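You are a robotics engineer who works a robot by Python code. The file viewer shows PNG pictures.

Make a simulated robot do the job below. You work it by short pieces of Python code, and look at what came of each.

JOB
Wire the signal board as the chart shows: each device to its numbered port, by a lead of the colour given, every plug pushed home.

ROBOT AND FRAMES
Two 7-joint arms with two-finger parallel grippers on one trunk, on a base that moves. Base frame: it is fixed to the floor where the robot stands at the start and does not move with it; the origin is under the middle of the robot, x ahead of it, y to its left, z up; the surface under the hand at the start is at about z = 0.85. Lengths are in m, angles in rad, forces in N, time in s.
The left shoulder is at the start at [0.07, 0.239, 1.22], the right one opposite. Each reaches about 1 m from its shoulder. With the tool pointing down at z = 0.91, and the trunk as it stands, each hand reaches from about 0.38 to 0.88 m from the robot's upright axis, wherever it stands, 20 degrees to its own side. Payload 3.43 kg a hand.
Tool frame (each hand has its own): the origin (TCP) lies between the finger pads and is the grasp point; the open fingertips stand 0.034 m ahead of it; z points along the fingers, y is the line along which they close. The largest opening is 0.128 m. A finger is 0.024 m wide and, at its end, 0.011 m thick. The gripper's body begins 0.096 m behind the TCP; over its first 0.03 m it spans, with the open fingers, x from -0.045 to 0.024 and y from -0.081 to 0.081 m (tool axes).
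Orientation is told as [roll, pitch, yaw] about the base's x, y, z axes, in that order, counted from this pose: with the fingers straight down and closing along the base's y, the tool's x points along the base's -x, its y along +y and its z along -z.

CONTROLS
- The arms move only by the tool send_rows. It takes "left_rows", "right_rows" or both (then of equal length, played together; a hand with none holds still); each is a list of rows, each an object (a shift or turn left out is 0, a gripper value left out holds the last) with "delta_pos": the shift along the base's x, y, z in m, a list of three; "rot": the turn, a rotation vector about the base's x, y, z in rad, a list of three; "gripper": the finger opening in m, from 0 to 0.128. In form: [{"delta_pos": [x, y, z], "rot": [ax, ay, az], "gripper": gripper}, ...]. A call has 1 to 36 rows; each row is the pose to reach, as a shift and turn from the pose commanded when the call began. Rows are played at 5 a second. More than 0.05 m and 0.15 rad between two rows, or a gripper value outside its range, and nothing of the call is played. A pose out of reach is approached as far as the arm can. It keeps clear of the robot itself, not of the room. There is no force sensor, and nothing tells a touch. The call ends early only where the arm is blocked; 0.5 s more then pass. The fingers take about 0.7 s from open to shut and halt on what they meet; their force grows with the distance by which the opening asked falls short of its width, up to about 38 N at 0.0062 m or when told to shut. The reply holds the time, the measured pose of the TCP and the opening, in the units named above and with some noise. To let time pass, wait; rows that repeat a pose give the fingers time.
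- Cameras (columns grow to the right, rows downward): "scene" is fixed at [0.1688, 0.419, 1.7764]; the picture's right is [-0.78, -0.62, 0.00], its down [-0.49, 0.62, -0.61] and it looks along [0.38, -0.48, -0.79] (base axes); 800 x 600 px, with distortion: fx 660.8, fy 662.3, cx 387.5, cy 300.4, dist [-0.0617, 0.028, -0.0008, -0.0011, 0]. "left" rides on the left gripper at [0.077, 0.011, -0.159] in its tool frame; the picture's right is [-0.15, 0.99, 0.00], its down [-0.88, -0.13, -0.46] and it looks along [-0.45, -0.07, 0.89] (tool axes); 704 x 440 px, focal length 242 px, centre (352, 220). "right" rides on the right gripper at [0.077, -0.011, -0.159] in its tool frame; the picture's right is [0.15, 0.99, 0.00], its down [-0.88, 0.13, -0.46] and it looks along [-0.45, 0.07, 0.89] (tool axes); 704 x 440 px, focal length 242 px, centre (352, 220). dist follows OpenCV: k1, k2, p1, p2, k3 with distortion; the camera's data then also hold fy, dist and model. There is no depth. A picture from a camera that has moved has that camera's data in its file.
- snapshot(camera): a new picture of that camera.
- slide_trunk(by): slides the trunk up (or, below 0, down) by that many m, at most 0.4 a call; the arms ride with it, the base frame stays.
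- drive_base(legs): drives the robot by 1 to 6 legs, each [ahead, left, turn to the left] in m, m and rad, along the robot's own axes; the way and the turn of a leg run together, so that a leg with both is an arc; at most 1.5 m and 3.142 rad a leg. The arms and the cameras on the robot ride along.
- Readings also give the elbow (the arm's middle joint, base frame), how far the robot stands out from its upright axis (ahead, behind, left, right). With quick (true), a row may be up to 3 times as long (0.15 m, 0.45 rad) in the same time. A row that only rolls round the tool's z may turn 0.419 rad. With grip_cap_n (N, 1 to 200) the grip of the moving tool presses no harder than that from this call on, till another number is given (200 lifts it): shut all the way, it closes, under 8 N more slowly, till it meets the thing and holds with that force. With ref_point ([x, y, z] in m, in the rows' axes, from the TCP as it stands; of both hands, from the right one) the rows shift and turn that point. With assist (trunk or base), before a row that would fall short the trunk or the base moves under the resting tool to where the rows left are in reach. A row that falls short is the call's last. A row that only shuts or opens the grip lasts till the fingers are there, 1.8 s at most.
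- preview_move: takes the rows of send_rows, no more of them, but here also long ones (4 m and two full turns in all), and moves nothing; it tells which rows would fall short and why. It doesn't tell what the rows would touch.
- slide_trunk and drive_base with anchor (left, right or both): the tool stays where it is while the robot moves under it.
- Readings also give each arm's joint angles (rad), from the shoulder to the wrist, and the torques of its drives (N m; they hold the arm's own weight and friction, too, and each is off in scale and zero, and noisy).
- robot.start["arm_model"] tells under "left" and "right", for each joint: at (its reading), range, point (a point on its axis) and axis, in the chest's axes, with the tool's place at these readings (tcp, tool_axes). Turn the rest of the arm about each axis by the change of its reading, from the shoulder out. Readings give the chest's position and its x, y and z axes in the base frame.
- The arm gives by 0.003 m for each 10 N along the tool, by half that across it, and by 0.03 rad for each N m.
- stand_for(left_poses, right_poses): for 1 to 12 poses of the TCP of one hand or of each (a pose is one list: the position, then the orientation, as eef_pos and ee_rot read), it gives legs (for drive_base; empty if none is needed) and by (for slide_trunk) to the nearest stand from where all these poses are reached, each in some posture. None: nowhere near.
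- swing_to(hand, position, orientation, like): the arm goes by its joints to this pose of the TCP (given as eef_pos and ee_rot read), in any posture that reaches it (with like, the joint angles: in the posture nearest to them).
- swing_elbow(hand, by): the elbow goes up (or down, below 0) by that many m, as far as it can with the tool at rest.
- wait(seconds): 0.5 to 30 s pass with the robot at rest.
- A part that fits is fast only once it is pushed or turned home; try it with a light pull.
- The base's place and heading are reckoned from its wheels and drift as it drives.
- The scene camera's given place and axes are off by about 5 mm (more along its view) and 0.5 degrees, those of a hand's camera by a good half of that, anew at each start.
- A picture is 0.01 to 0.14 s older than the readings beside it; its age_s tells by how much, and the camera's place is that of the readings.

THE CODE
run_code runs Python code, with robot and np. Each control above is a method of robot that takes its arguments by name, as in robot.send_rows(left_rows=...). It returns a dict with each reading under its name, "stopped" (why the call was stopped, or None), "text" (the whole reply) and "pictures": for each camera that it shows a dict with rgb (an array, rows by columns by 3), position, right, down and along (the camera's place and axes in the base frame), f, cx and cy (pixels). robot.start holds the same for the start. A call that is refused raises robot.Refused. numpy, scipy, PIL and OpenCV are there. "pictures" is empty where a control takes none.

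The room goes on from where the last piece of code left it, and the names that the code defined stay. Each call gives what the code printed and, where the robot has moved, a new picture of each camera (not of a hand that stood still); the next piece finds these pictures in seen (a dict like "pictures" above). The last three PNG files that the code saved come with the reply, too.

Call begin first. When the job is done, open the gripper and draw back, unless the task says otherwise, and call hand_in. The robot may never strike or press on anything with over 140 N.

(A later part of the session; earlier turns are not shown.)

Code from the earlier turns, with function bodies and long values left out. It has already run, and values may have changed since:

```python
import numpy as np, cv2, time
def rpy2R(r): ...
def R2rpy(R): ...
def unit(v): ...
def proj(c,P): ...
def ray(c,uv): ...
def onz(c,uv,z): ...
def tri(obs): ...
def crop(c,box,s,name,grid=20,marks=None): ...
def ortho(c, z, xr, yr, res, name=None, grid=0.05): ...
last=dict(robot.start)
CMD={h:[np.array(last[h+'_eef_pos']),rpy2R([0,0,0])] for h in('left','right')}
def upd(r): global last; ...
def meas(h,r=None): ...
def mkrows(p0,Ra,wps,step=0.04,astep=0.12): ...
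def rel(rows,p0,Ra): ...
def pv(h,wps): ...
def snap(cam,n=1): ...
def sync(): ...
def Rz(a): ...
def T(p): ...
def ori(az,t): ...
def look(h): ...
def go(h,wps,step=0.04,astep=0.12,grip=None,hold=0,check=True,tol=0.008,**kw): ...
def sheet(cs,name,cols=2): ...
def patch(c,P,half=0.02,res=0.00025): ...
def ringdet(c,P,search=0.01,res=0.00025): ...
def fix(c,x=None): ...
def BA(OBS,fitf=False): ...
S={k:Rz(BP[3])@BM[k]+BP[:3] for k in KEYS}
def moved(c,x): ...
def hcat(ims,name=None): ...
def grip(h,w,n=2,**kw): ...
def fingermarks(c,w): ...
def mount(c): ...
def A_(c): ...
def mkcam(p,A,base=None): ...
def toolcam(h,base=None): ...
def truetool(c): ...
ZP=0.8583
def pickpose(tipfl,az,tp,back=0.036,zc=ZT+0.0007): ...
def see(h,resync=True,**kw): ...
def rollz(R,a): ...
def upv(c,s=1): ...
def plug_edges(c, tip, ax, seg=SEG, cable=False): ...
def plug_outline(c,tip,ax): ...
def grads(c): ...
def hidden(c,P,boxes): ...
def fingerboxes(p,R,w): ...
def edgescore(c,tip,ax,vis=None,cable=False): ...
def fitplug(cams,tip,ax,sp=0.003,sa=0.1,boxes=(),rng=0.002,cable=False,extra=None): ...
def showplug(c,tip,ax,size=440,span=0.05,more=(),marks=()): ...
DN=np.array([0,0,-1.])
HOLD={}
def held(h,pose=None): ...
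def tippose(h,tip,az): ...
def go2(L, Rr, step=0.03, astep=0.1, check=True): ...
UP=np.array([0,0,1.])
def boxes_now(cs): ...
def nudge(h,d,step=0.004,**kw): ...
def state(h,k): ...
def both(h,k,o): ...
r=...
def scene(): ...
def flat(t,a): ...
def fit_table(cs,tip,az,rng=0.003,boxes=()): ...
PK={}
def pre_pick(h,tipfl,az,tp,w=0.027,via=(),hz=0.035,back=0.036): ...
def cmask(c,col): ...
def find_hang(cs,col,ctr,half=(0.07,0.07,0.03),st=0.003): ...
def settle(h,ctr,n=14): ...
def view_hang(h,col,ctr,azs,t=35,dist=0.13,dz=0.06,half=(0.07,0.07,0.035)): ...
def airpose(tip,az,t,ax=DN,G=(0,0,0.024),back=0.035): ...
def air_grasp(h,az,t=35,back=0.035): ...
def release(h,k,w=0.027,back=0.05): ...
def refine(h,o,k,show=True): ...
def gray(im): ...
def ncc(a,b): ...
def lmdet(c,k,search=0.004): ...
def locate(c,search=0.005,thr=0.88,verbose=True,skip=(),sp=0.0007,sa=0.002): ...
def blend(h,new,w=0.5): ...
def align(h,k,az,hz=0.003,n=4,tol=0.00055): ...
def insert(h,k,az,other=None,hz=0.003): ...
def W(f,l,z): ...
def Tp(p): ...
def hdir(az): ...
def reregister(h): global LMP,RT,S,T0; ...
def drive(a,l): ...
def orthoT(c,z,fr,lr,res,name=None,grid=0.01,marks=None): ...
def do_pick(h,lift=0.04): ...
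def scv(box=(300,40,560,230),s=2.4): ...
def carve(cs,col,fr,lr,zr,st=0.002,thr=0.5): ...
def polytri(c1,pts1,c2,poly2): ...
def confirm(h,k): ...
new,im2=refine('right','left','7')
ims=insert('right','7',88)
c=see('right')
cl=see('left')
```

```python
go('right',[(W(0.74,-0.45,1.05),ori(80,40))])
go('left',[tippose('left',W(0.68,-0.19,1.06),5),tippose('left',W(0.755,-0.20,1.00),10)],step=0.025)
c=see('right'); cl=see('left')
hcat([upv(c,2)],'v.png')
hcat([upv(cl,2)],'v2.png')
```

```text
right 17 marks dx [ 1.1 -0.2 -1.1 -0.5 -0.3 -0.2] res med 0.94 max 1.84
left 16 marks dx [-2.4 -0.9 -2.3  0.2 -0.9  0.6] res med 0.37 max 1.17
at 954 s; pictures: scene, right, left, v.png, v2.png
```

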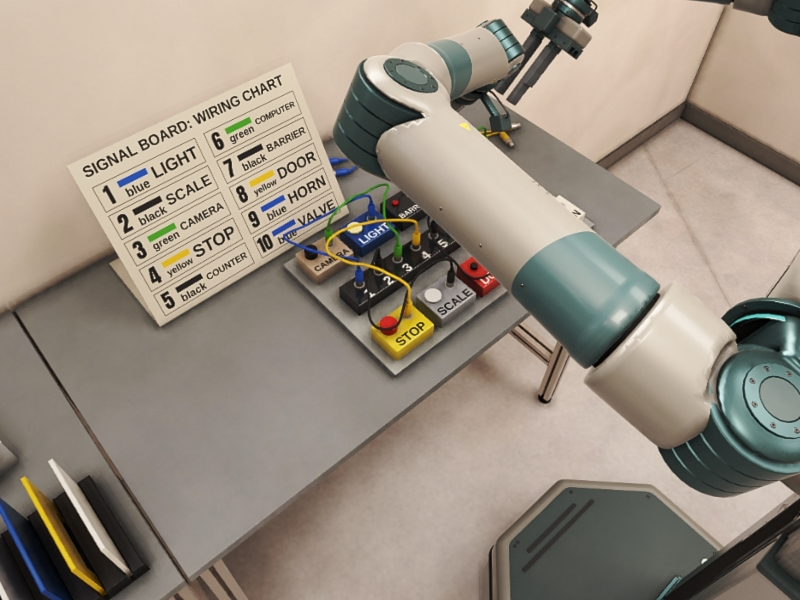

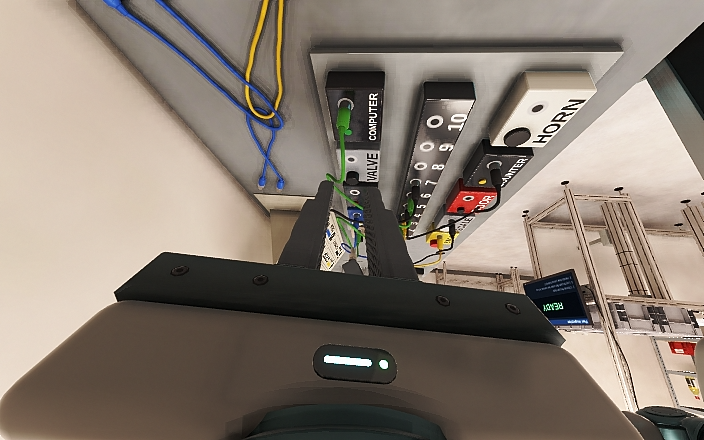

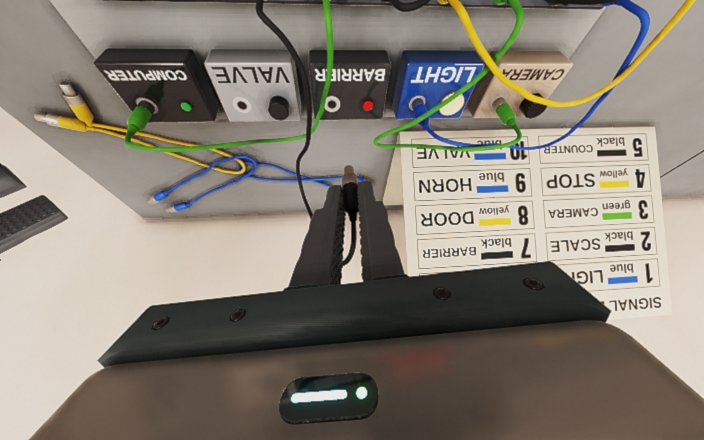

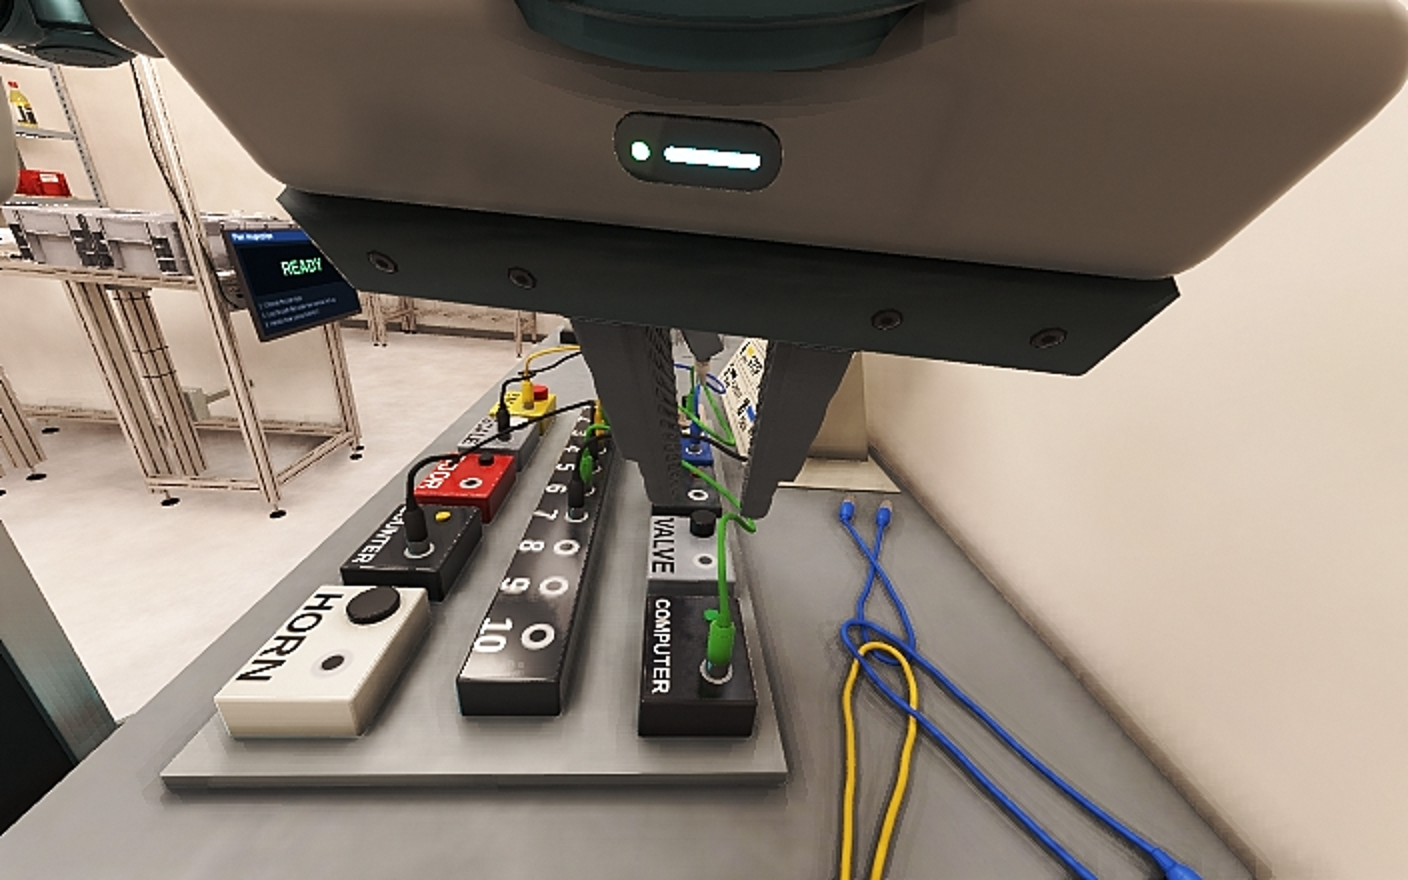

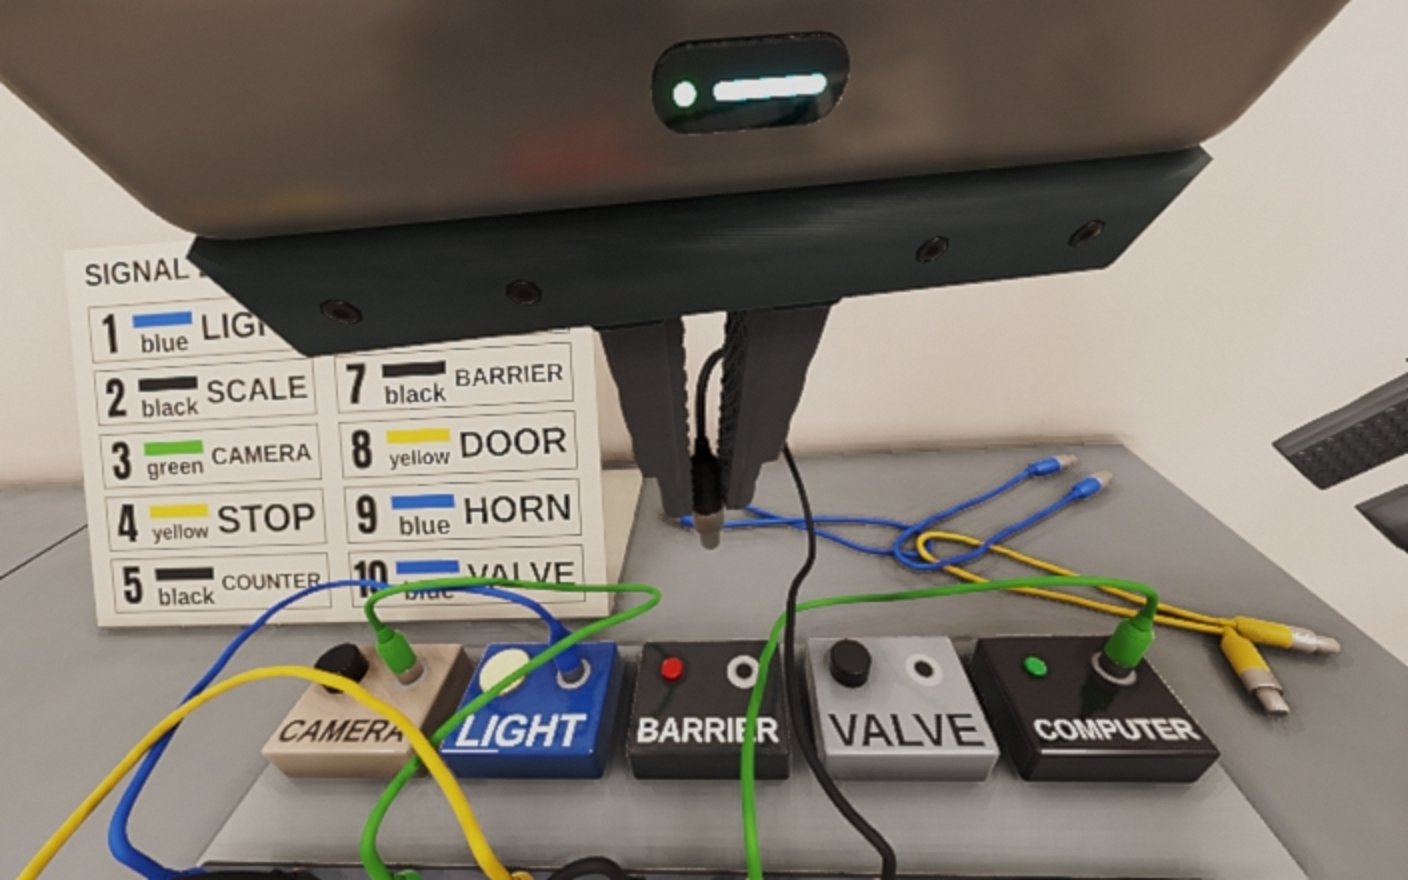

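```python
go('left',[tippose('left',W(0.760,-0.203,0.95),10),tippose('left',W(0.760,-0.203,0.912),10)],step=0.02)
go('right',[(W(0.765,-0.40,1.02),ori(78,45))])
grip('right',0.07)
new,ims=refine('left','right','BARRIER')
print(new,HOLD['left'])
cl=see('left'); c=see('right')
hcat([upv(cl,2)],'v2.png');hcat([upv(c,2)],'v.png')
```

```text
refine [-0.9814  0.249   0.9924] [ 0.016   0.0018 -0.9999] rings 13 15 hold (array([0.0186, 0.0004, 0.0567]), array([0.4938, 0.    , 0.8696]))
(array([0.0186, 0.0004, 0.0567]), array([0.4938, 0.    , 0.8696])) (array([ 0.0183, -0.    ,  0.0581]), array([0.5147, 0.    , 0.8574]))
left 13 marks dx [-2.4  0.7 -1.6 -0.  -0.8 -0. ] res med 0.42 max 1.08
right 16 marks dx [ 3.2 -1.4 -1.7 -0.9 -0.4  0. ] res med 1.13 max 3.04
at 962 s; pictures: scene, right, left, v2.png, v.png
```

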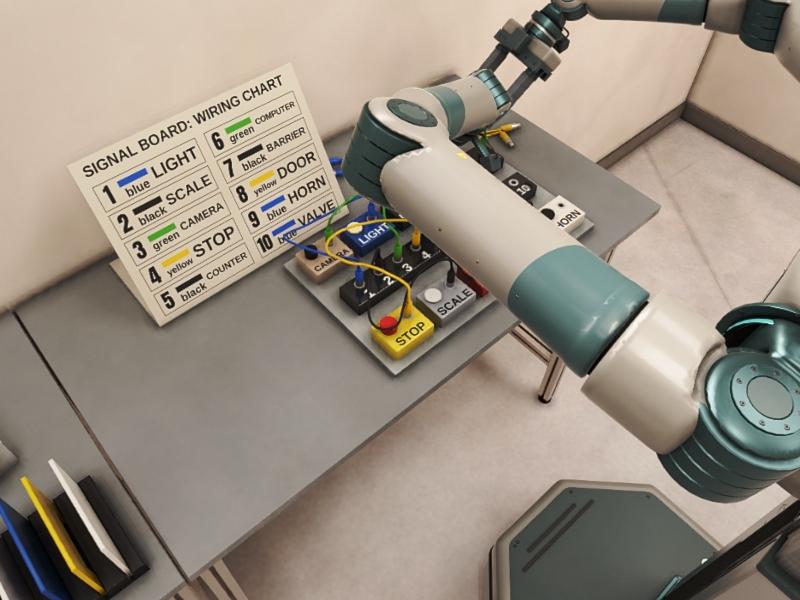

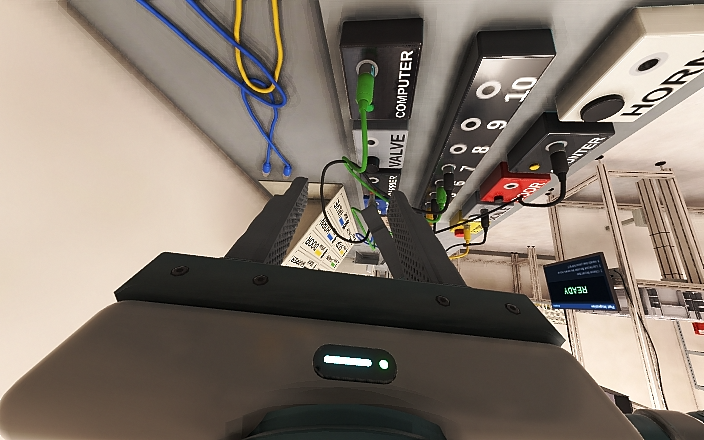

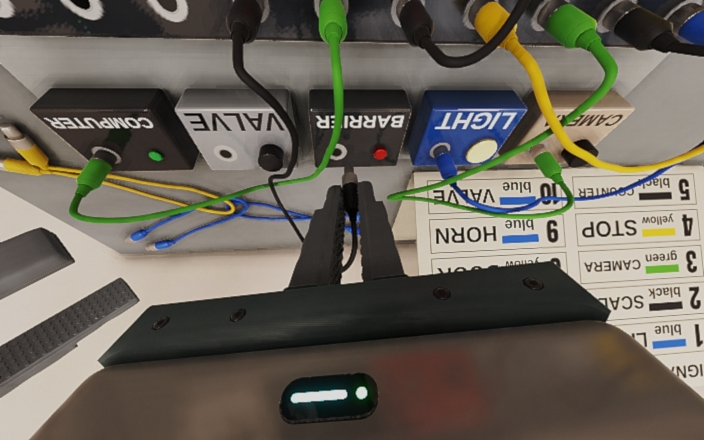

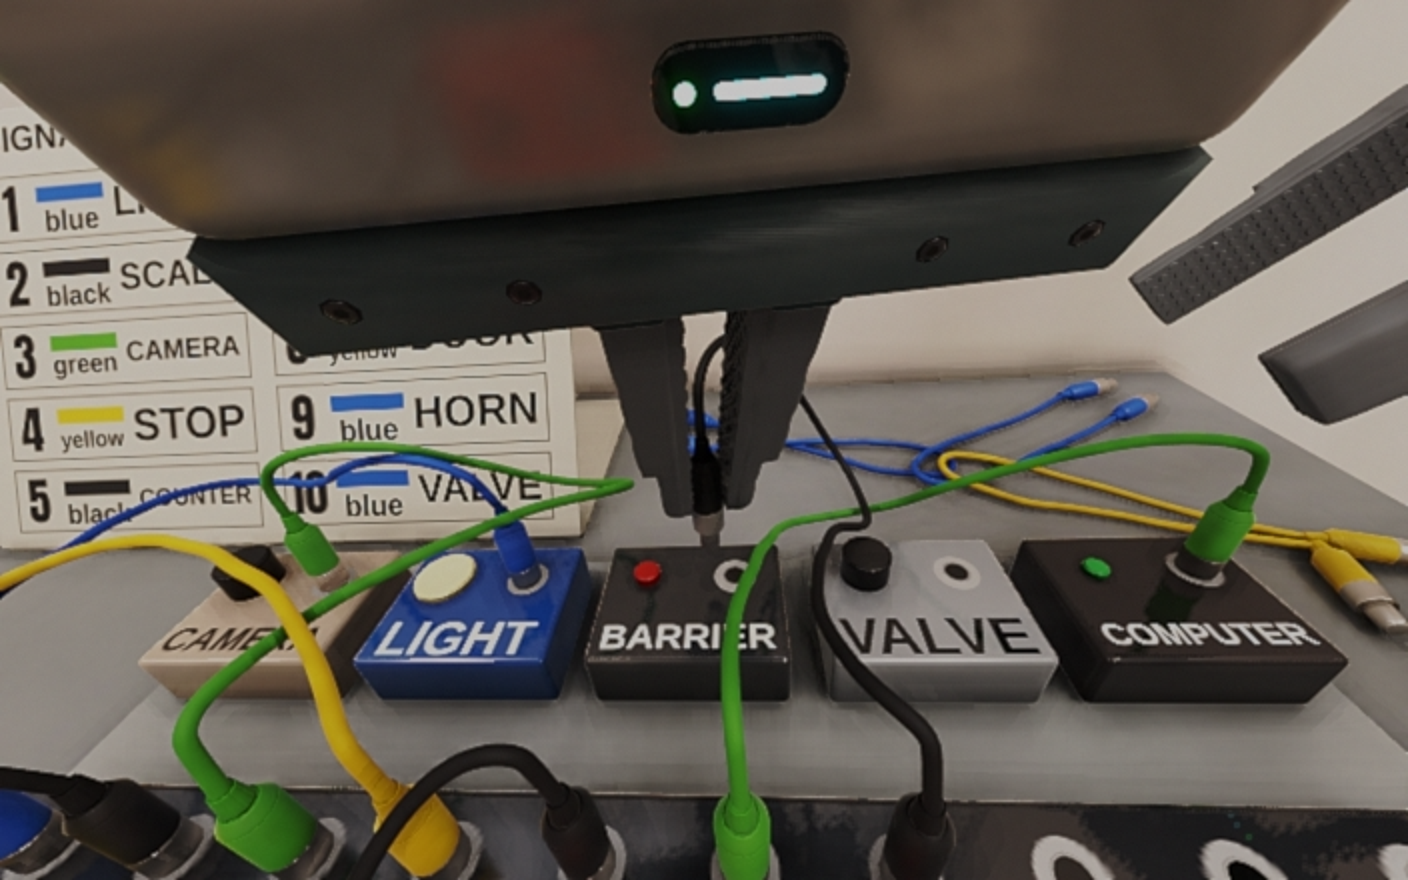

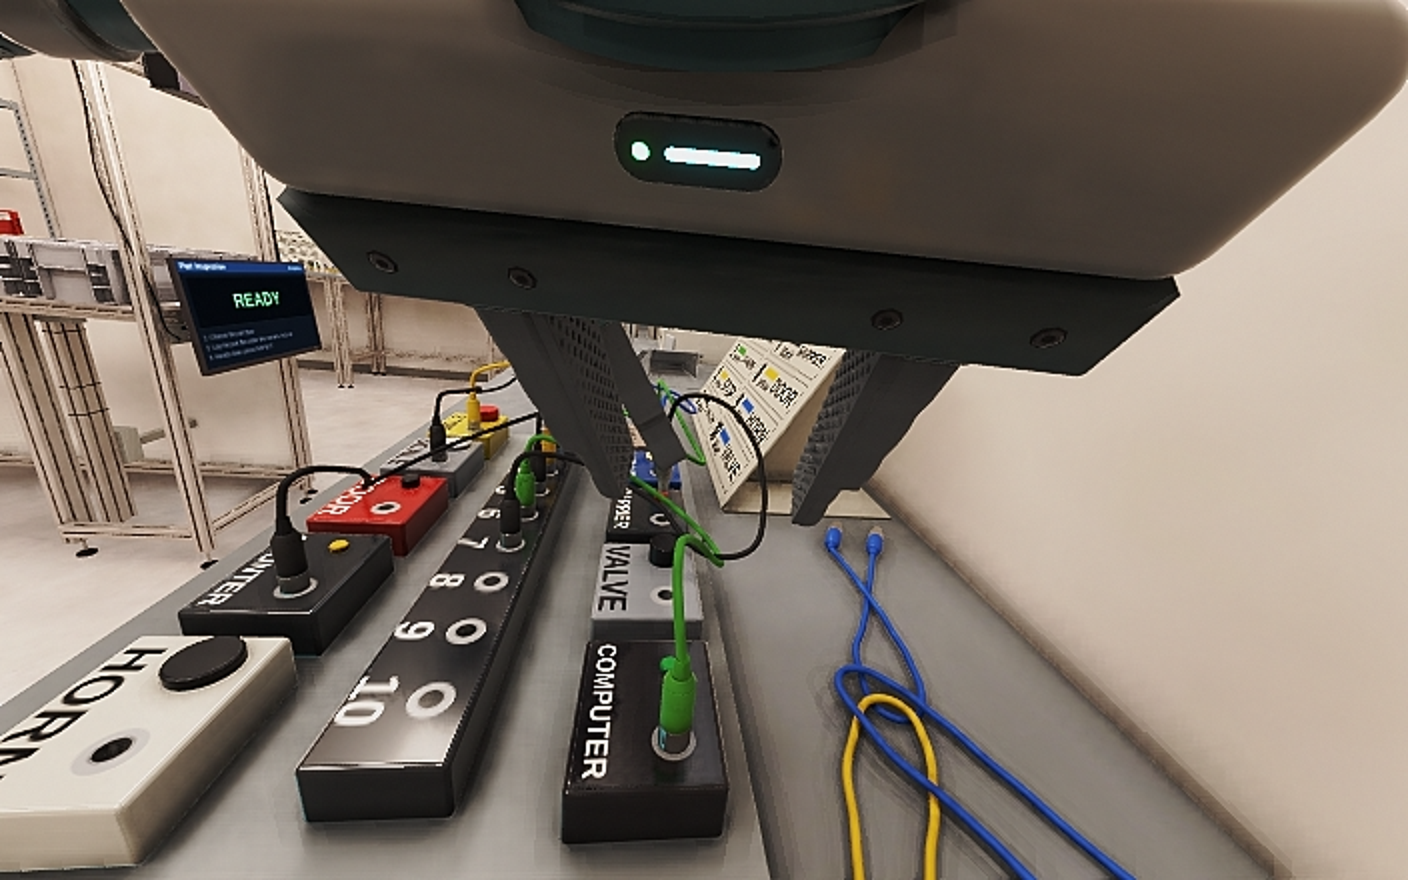

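```python
blend('left',(new[0]*np.array([1,0,1]),new[1]),0.6)
go('left',[tippose('left',W(0.760,-0.203,0.8975),10)],step=0.01)
go('left',[tippose('left',S['BARRIER']+UP*0.005,10)],step=0.005)
cl=see('left'); t,a=held('left')
hcat([showplug(cl,t,a),upv(cl,1)],'v2.png')
```

```text
left 12 marks dx [-1.5 -0.4 -0.9  0.8 -0.4  0.3] res med 0.31 max 1.45
at 964 s; pictures: scene, left, v2.png
```

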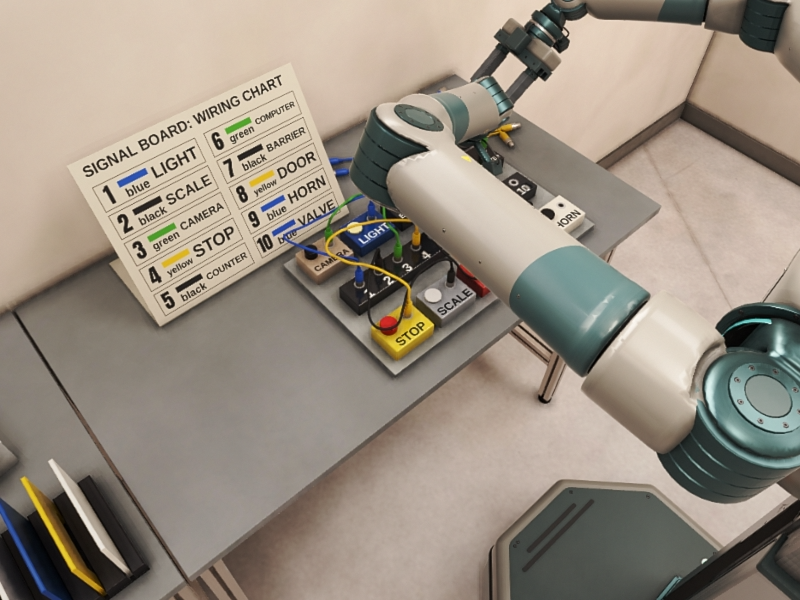

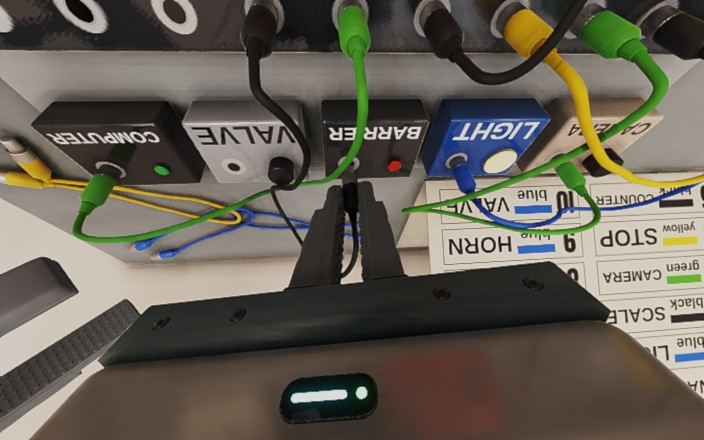

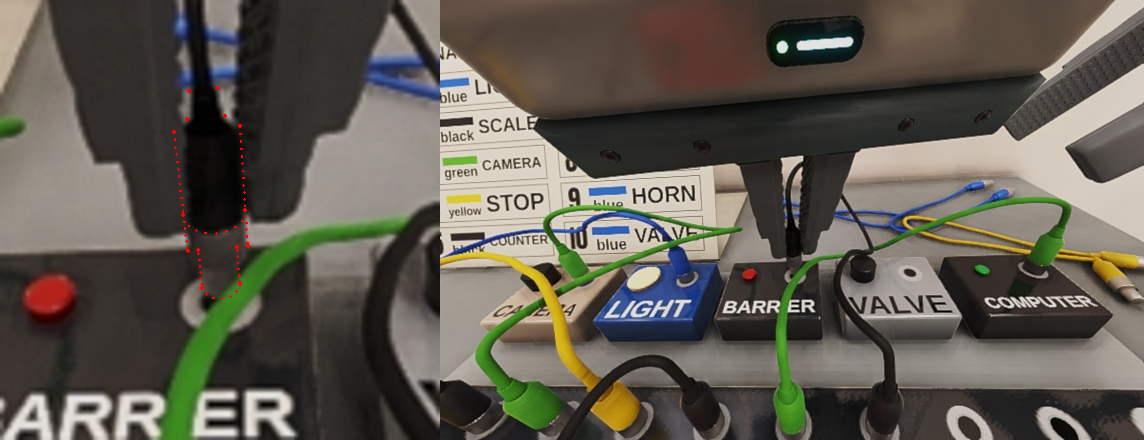

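```python
ims=insert('left','BARRIER',10)
hcat(ims,'ins.png')
c=see('right')
hcat([showplug(c,S['BARRIER']+DN*0.012,DN),upv(c,1)],'v.png')
```

```text
align 12 [-0.13 -0.18  0.17]
12 rings; tip [-0.21 -0.04 -3.75] cmd [-0.13 -0.18 -5.5 ] read [ 0.1  1.3 -3.8] w 0.0122
14 rings; tip [ -0.06  -0.06 -11.85] cmd [ -0.13  -0.18 -16.  ] read [  0.1   2.1 -12.4] w 0.0122
14 rings; tip [ -0.06  -0.06 -11.86] cmd [ -0.13  -0.18 -17.8 ] read [  0.    2.1 -12.5] w 0.0122
torque [21.74, 0.98, 5.93, -0.33, 0.54, -0.45, -0.01]
right 16 marks dx [ 2.3 -2.6 -2.  -0.6  0.5 -0.5] res med 0.85 max 2.81
at 970 s; pictures: scene, left, ins.png, v.png
```

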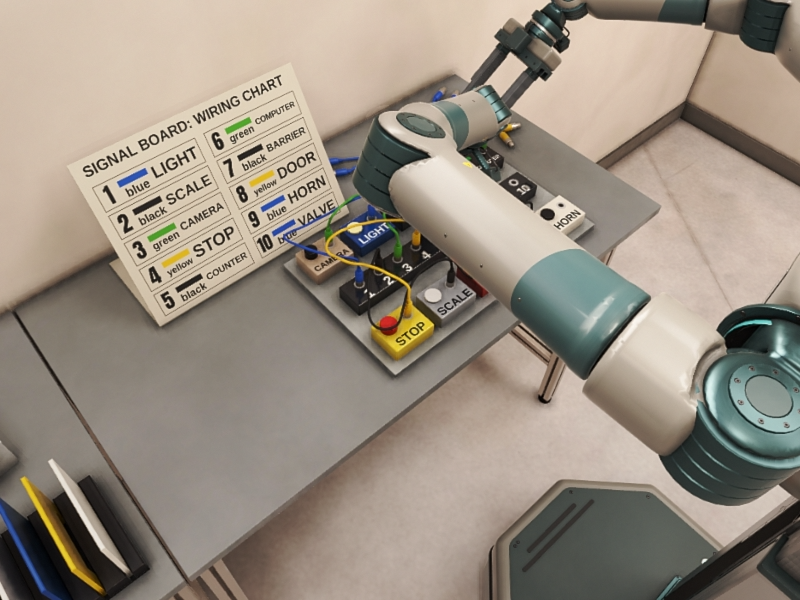

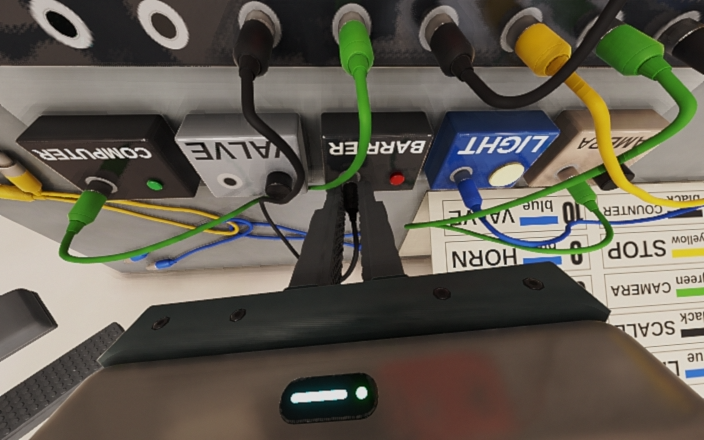

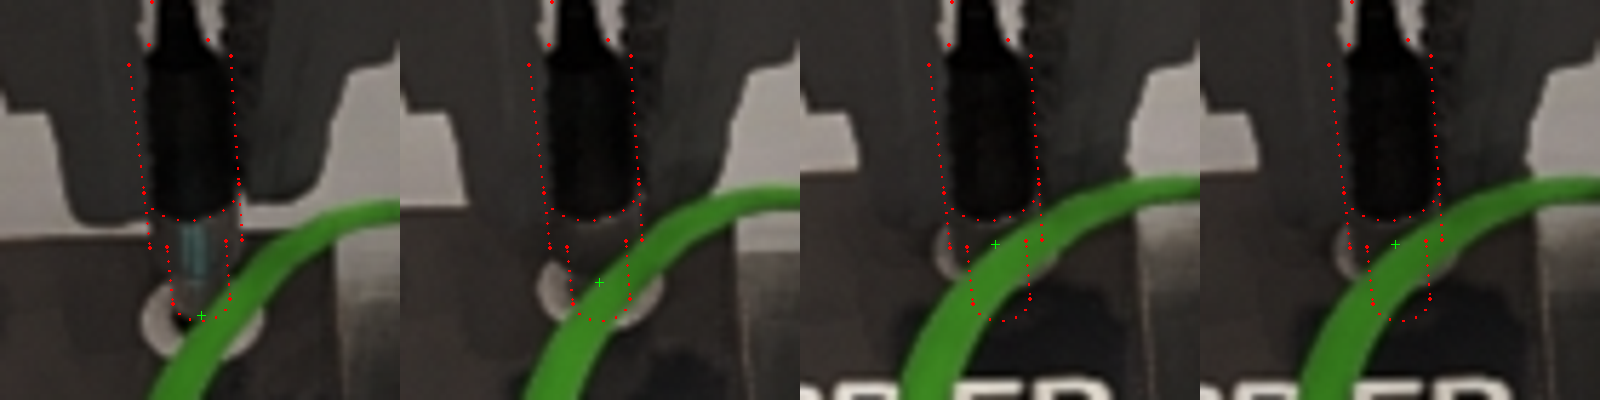

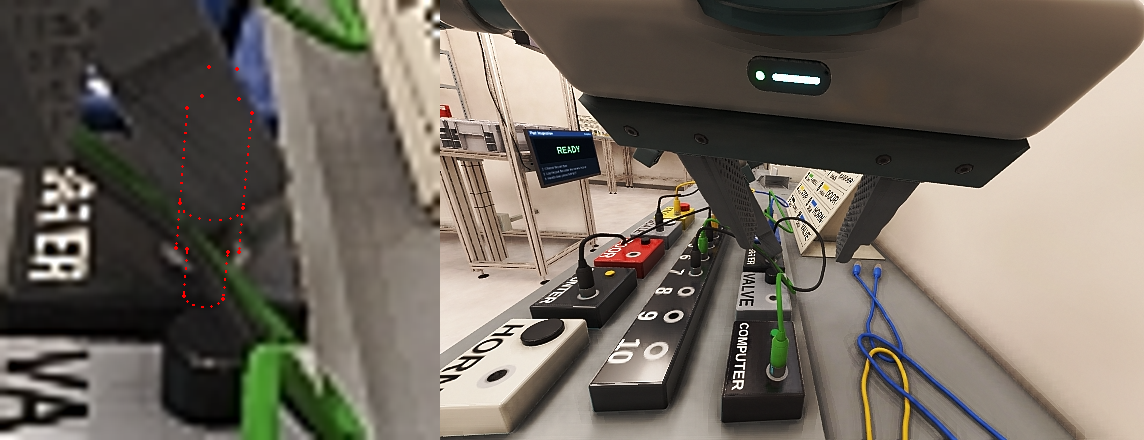

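```python
release('left','BARRIER')
cl=see('left'); c=see('right')
hcat([showplug(cl,S['BARRIER']+DN*0.012,DN),showplug(c,S['BARRIER']+DN*0.012,DN),showplug(c,S['7']+DN*0.012,DN)],'v.png')
hcat([upv(cl,2)],'v2.png')
```

```text
BARRIER seated depth [  0.06  -0.03 -11.81]
left 16 marks dx [-1.1  1.  -1.6  0.1 -0.8 -0.3] res med 0.42 max 1.14
right 17 marks dx [ 2.8 -1.9 -1.  -0.4  0.4 -0.6] res med 0.94 max 2.29
at 975 s; pictures: scene, left, v.png, v2.png
```

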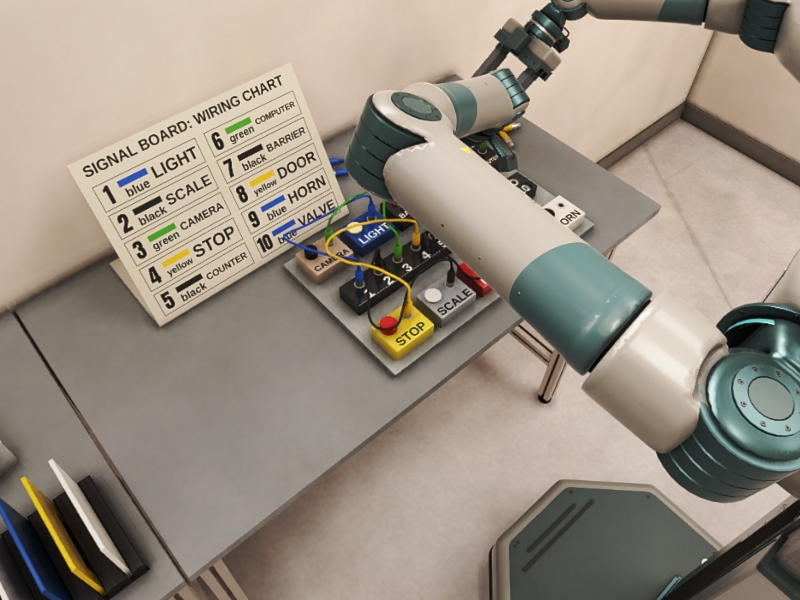

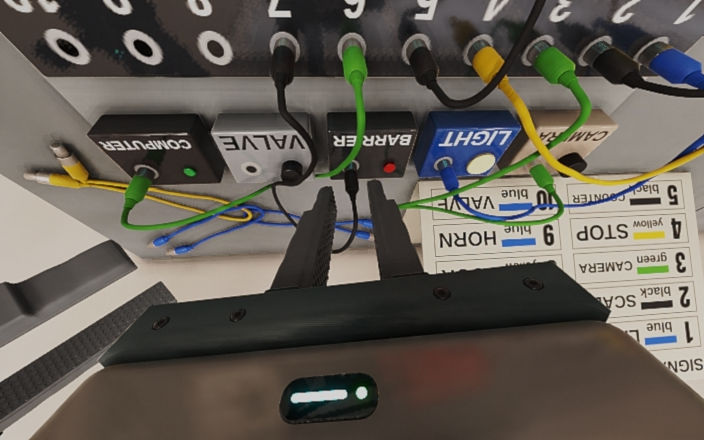

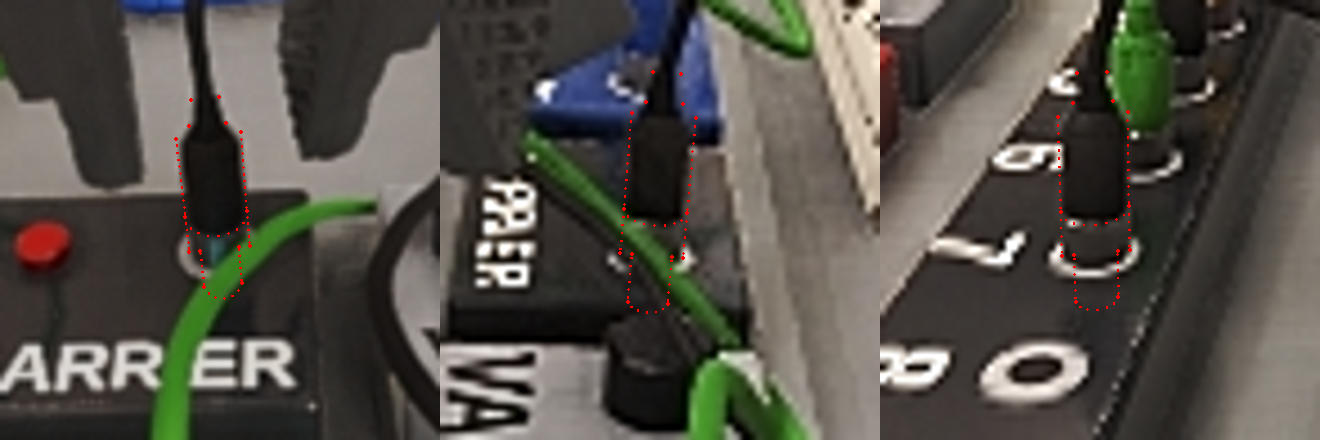

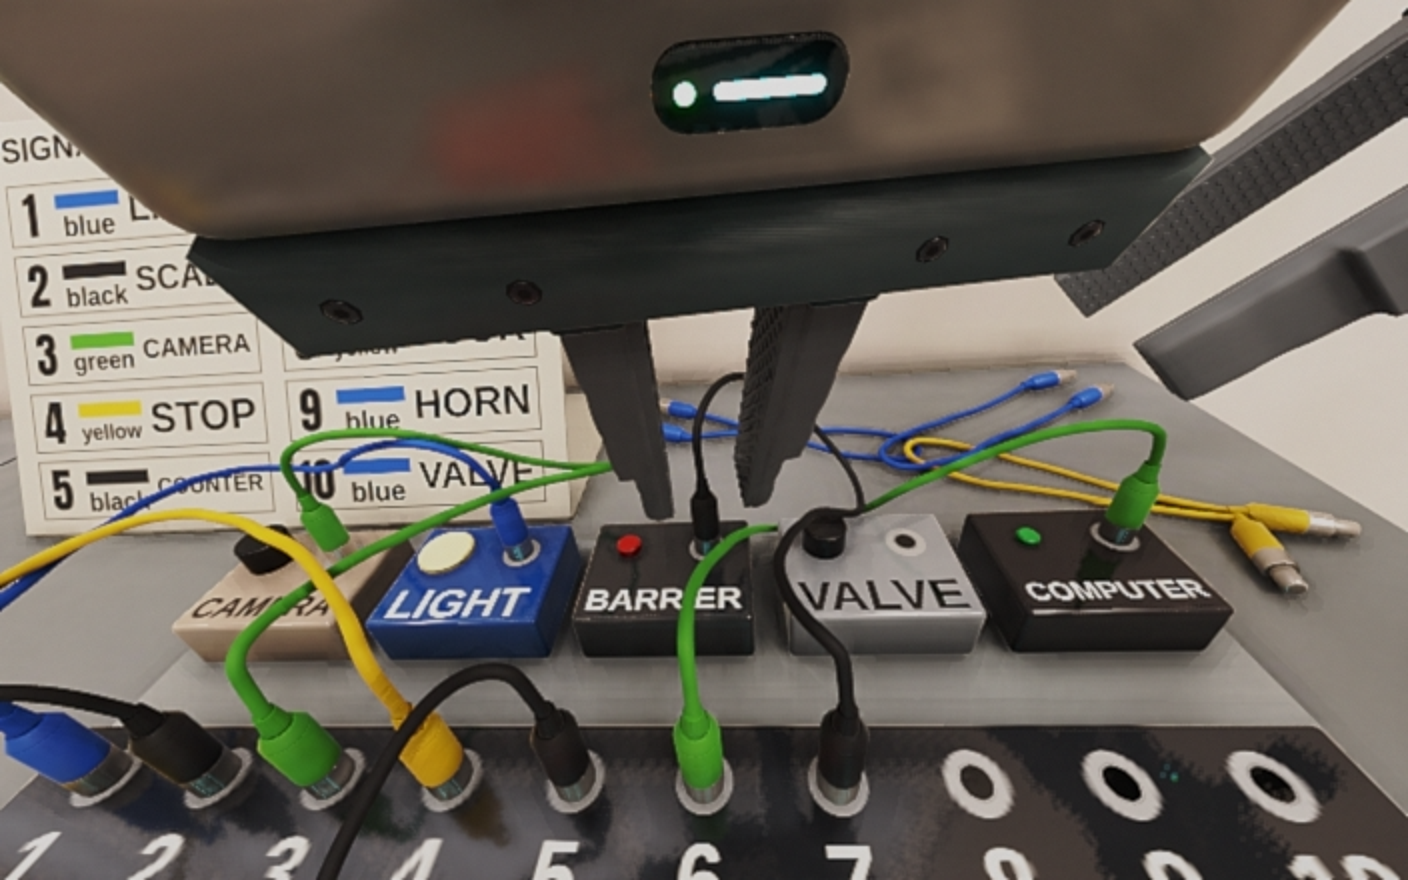

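```python
p,R=CMD['left']
go('left',[(p-R[:,2]*0.08,R),(W(0.62,-0.12,1.18),ori(0,30)),(W(0.52,0.22,1.2),ori(0,20))])
print(pv('right',[(W(0.80,-0.50,1.10),ori(80,20)),(W(0.80,-0.52,1.05),ori(60,-10))]) if False else '')
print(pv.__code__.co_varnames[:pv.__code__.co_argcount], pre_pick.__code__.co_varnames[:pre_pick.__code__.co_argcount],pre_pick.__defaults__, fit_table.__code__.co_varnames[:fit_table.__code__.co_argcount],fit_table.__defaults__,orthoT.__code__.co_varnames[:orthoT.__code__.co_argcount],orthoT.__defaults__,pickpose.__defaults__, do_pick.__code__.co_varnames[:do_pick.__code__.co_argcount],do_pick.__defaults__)
go('right',[(W(0.78,-0.48,1.08),ori(60,20)),(W(0.80,-0.52,1.02),ori(10,0))])
c=see('right')
orthoT(c,ZP,(0.68,1.04),(-0.65,-0.25),0.0004,'o.png',True)
```

```text
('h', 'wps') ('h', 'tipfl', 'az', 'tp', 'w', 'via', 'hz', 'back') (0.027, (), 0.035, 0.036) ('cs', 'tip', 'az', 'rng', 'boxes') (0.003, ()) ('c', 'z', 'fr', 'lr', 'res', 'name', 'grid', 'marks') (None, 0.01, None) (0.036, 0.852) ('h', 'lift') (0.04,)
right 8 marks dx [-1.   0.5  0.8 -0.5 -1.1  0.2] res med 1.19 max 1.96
at 983 s; pictures: scene, right, left, o.png
```

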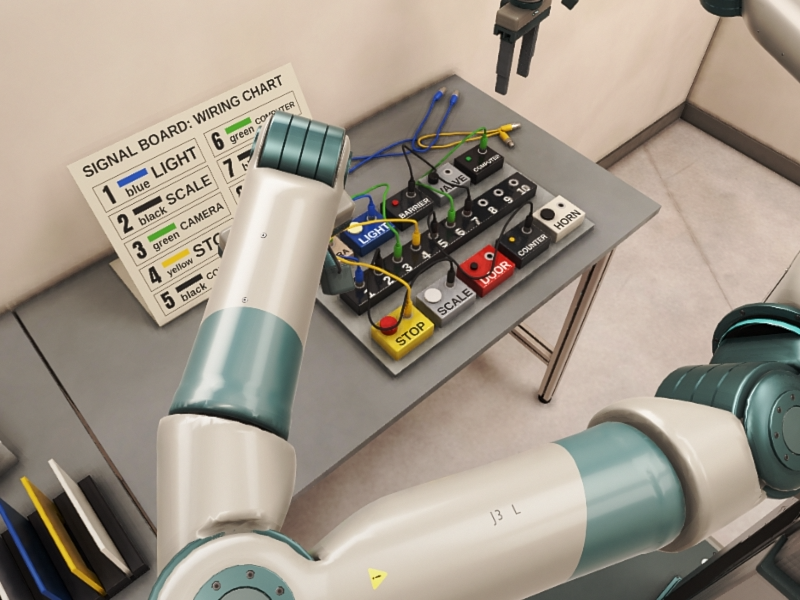

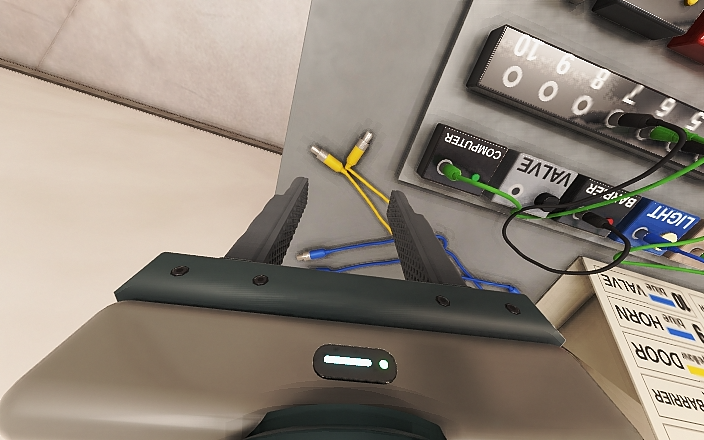

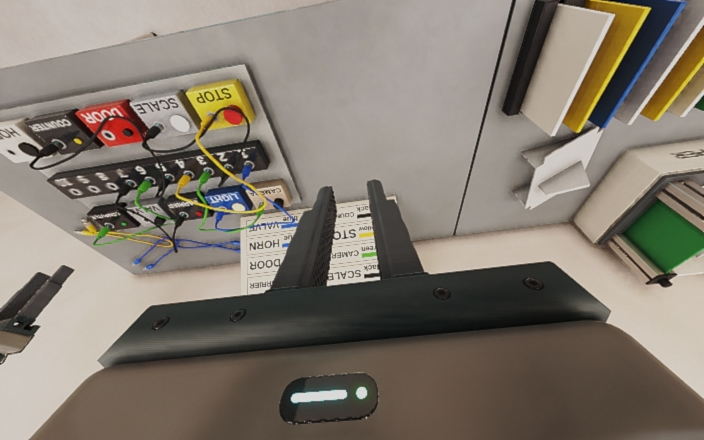

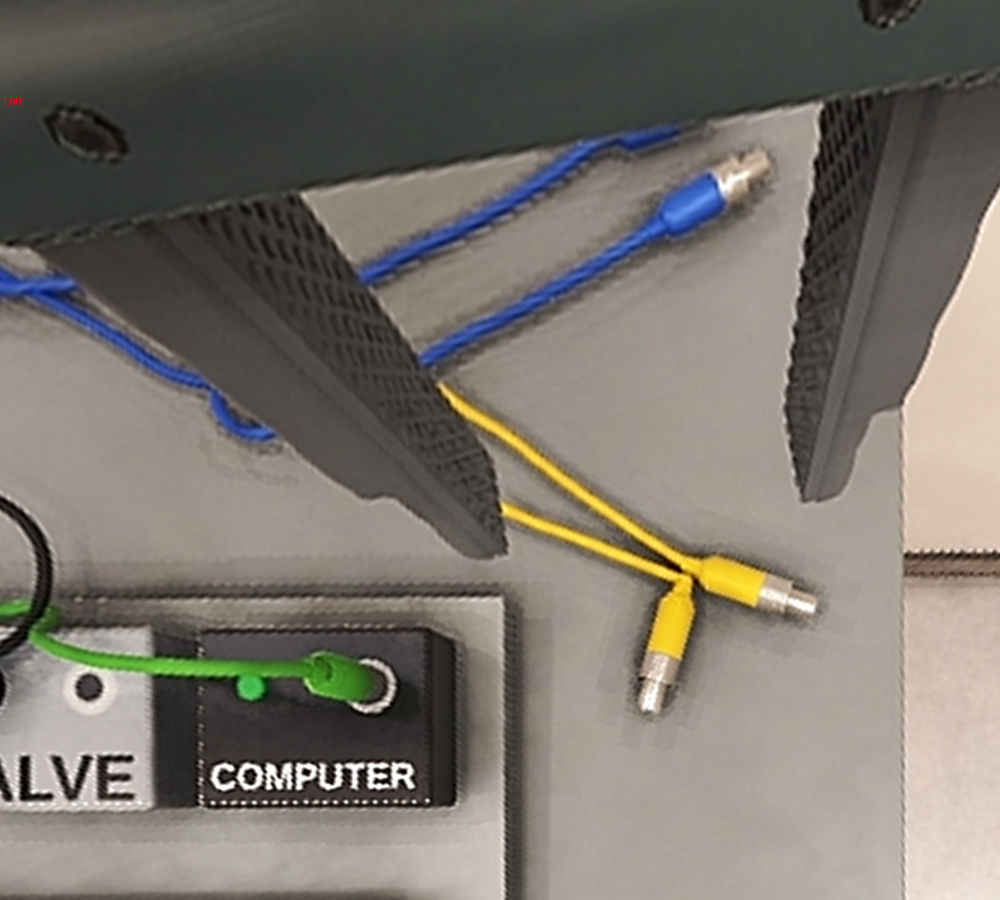

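```python
print([j['range'] for j in robot.start['arm_model']['right']['joints']] if 'joints' in robot.start['arm_model']['right'] else robot.start['arm_model']['right'].keys())
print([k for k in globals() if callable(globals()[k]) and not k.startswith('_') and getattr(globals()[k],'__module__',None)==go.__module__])
r=fit_table([c],(0.798,-0.577),-106); print(r if not isinstance(r,tuple) else r[:2])
r2=fit_table([c],(0.755,-0.509),164.5); print(r2 if not isinstance(r2,tuple) else r2[:2])
```

```text
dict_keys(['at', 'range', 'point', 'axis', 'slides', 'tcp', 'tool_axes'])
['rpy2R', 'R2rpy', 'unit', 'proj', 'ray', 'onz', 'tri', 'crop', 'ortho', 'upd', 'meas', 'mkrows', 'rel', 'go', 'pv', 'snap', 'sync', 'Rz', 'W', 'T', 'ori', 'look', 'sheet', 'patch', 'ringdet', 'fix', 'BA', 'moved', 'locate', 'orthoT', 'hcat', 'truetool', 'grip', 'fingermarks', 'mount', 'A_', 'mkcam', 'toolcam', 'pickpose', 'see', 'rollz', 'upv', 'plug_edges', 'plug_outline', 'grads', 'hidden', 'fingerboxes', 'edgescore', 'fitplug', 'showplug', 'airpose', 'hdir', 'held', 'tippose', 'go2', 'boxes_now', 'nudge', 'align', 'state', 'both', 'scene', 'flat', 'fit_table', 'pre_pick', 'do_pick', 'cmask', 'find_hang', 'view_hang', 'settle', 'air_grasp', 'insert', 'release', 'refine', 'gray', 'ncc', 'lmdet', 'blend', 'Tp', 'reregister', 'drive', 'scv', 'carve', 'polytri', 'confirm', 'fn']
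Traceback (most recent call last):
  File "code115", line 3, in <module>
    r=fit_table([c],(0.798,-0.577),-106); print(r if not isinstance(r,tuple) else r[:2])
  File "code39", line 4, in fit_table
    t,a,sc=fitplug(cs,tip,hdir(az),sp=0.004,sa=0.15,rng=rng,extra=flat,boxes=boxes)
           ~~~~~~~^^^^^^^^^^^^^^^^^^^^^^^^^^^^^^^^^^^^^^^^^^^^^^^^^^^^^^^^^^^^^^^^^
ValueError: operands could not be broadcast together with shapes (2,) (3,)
at 983 s; pictures: none, as the robot has not moved
```

```python
print(np.round(robot.start['arm_model']['right']['range'],2))
rA=fit_table([c],W(0.798,-0.577,ZP),-106); print(rA)
rB=fit_table([c],W(0.755,-0.509,ZP),164.5); print(rB)
def sf(h,p,R):
    r=robot.stand_for(**{h+'_poses':[list(map(float,p))+list(map(float,R2rpy(R)))]})
    return r['text'][:300]
for h in ['right','left']:
  for tip,az,tp in [((0.798,-0.577),-106,45),((0.798,-0.577),-120,45),((0.755,-0.509),164.5,45),((0.755,-0.509),164.5,35),((0.755,-0.509),150,40)]:
    p,R=pickpose(tip,az,tp)[:2]
    print(h,az,tp,Tp(p),sf(h,p,R))
```

```text
[[-1.15  2.97]
 [-0.4   2.57]
 [-2.57  2.57]
 [ 0.03  2.51]
 [-2.86  2.86]
 [-2.01  2.01]
 [-3.    3.  ]]
(array([ 0.6781, -0.7137,  0.8583]), np.float64(-108.51570631058938), np.float64(93.99094362414236))
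(array([ 0.6512, -0.6403,  0.8583]), np.float64(163.78984662749542), np.float64(104.36529982489493))
right -106 45 [ 0.8122 -0.5274  0.8845] legs: [[0.225, 0.0, 0.0]]
by: 0.0
right -120 45 [ 0.8238 -0.5324  0.8845] legs: [[0.3, 0.0, 0.0]]
by: 0.0
right 164.5 45 [ 0.8047 -0.5228  0.8845] legs: [[0.3, -0.075, 0.0]]
by: -0.1
right 164.5 35 [ 0.799  -0.5212  0.8867] legs: [[0.3, 0.0, 0.0]]
by: 0.0
right 150 40 [ 0.7971 -0.5333  0.8858] legs: [[0.3, -0.075, 0.0]]
by: 0.0
left -106 45 [ 0.8122 -0.5274  0.8845] legs: [[0.3, -0.075, 0.0]]
by: -0.1
left -120 45 [ 0.8238 -0.5324  0.8845] legs: [[0.375, -0.075, 0.0]]
by: -0.1
left 164.5 45 [ 0.8047 -0.5228  0.8845] legs: [[0.225, -0.15, 0.0], [0.0, 0.0, -1.047]]
by: 0.0
left 164.5 35 [ 0.799  -0.5212  0.8867] legs: [[0.375, -0.075, 0.0], [0.0, 0.0, -0.524]]
by: -0.1
left 150 40 [ 0.7971 -0.5333  0.8858] legs: [[0.225, -0.15, 0.0], [0.0, 0.0, -1.047]]
by: 0.0
at 983 s; pictures: scene
```

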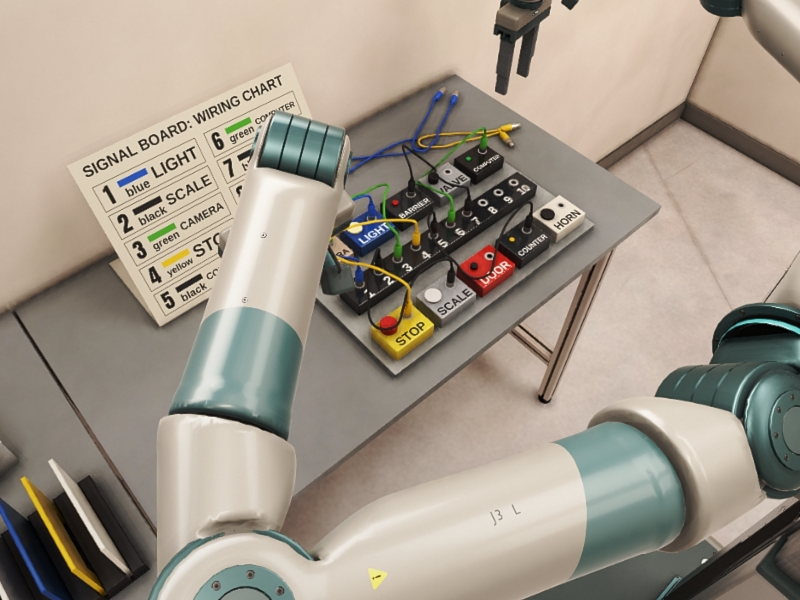

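```python
tipA=Tp(rA[0])[:2]; print(tipA)
grip('right',0.03)
r=pre_pick('right',tipA,-108,10,w=0.028,via=[(W(0.80,-0.54,1.0),ori(72,-10))],back=0.033)
print(type(r), PK.keys())
```

```text
[ 0.7969 -0.5761]
plug [ 0.7994 -0.5742  0.8582] -108.90092476674796 96.74619758317185 rings 2 q [1.525, 0.323, -2.07, 0.531, 1.845, -1.358, -1.061] elbow [ 0.4867 -0.5328  1.24  ]
<class 'PIL.Image.Image'> dict_keys(['left', 'right'])
at 987 s; pictures: scene, right
```

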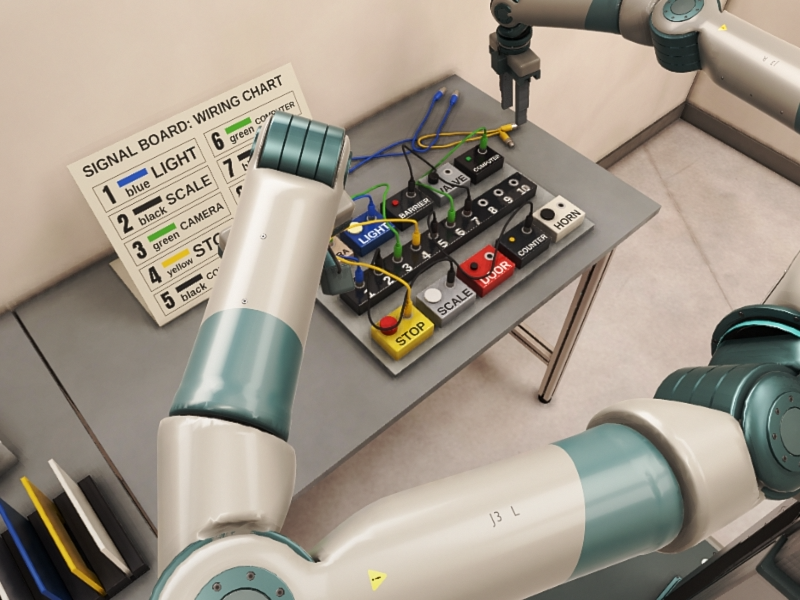

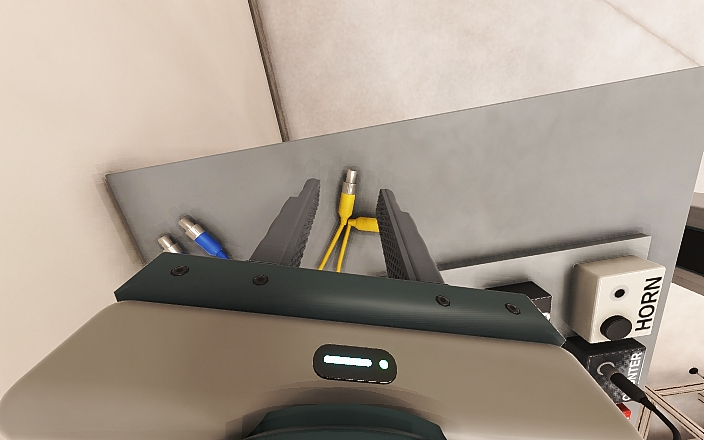

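```python
print(PK['right'], last['right']['gripper'] if 'right' in last and isinstance(last['right'],dict) and 'gripper' in last['right'] else '')
r2=do_pick('right',0.03)
hcat([r]+([r2] if r2 is not None and not isinstance(r2,(list,tuple)) else []),'v.png')
```

```text
{'tip': array([ 0.6787, -0.7128,  0.8582]), 'az': np.float64(-108.90092476674796), 'tp': 10, 'w': 0.028, 'back': 0.033} 
plug [ 0.7969 -0.5751  0.8583] -109.36486767434567 103.5026070617907
width 0.0127 dz 0.7283330156193646 hold (array([ 0.0212, -0.    ,  0.0327]), array([ 0.985 , -0.    ,  0.1725]))
width 0.0127
at 995 s; pictures: scene, right, v.png
```

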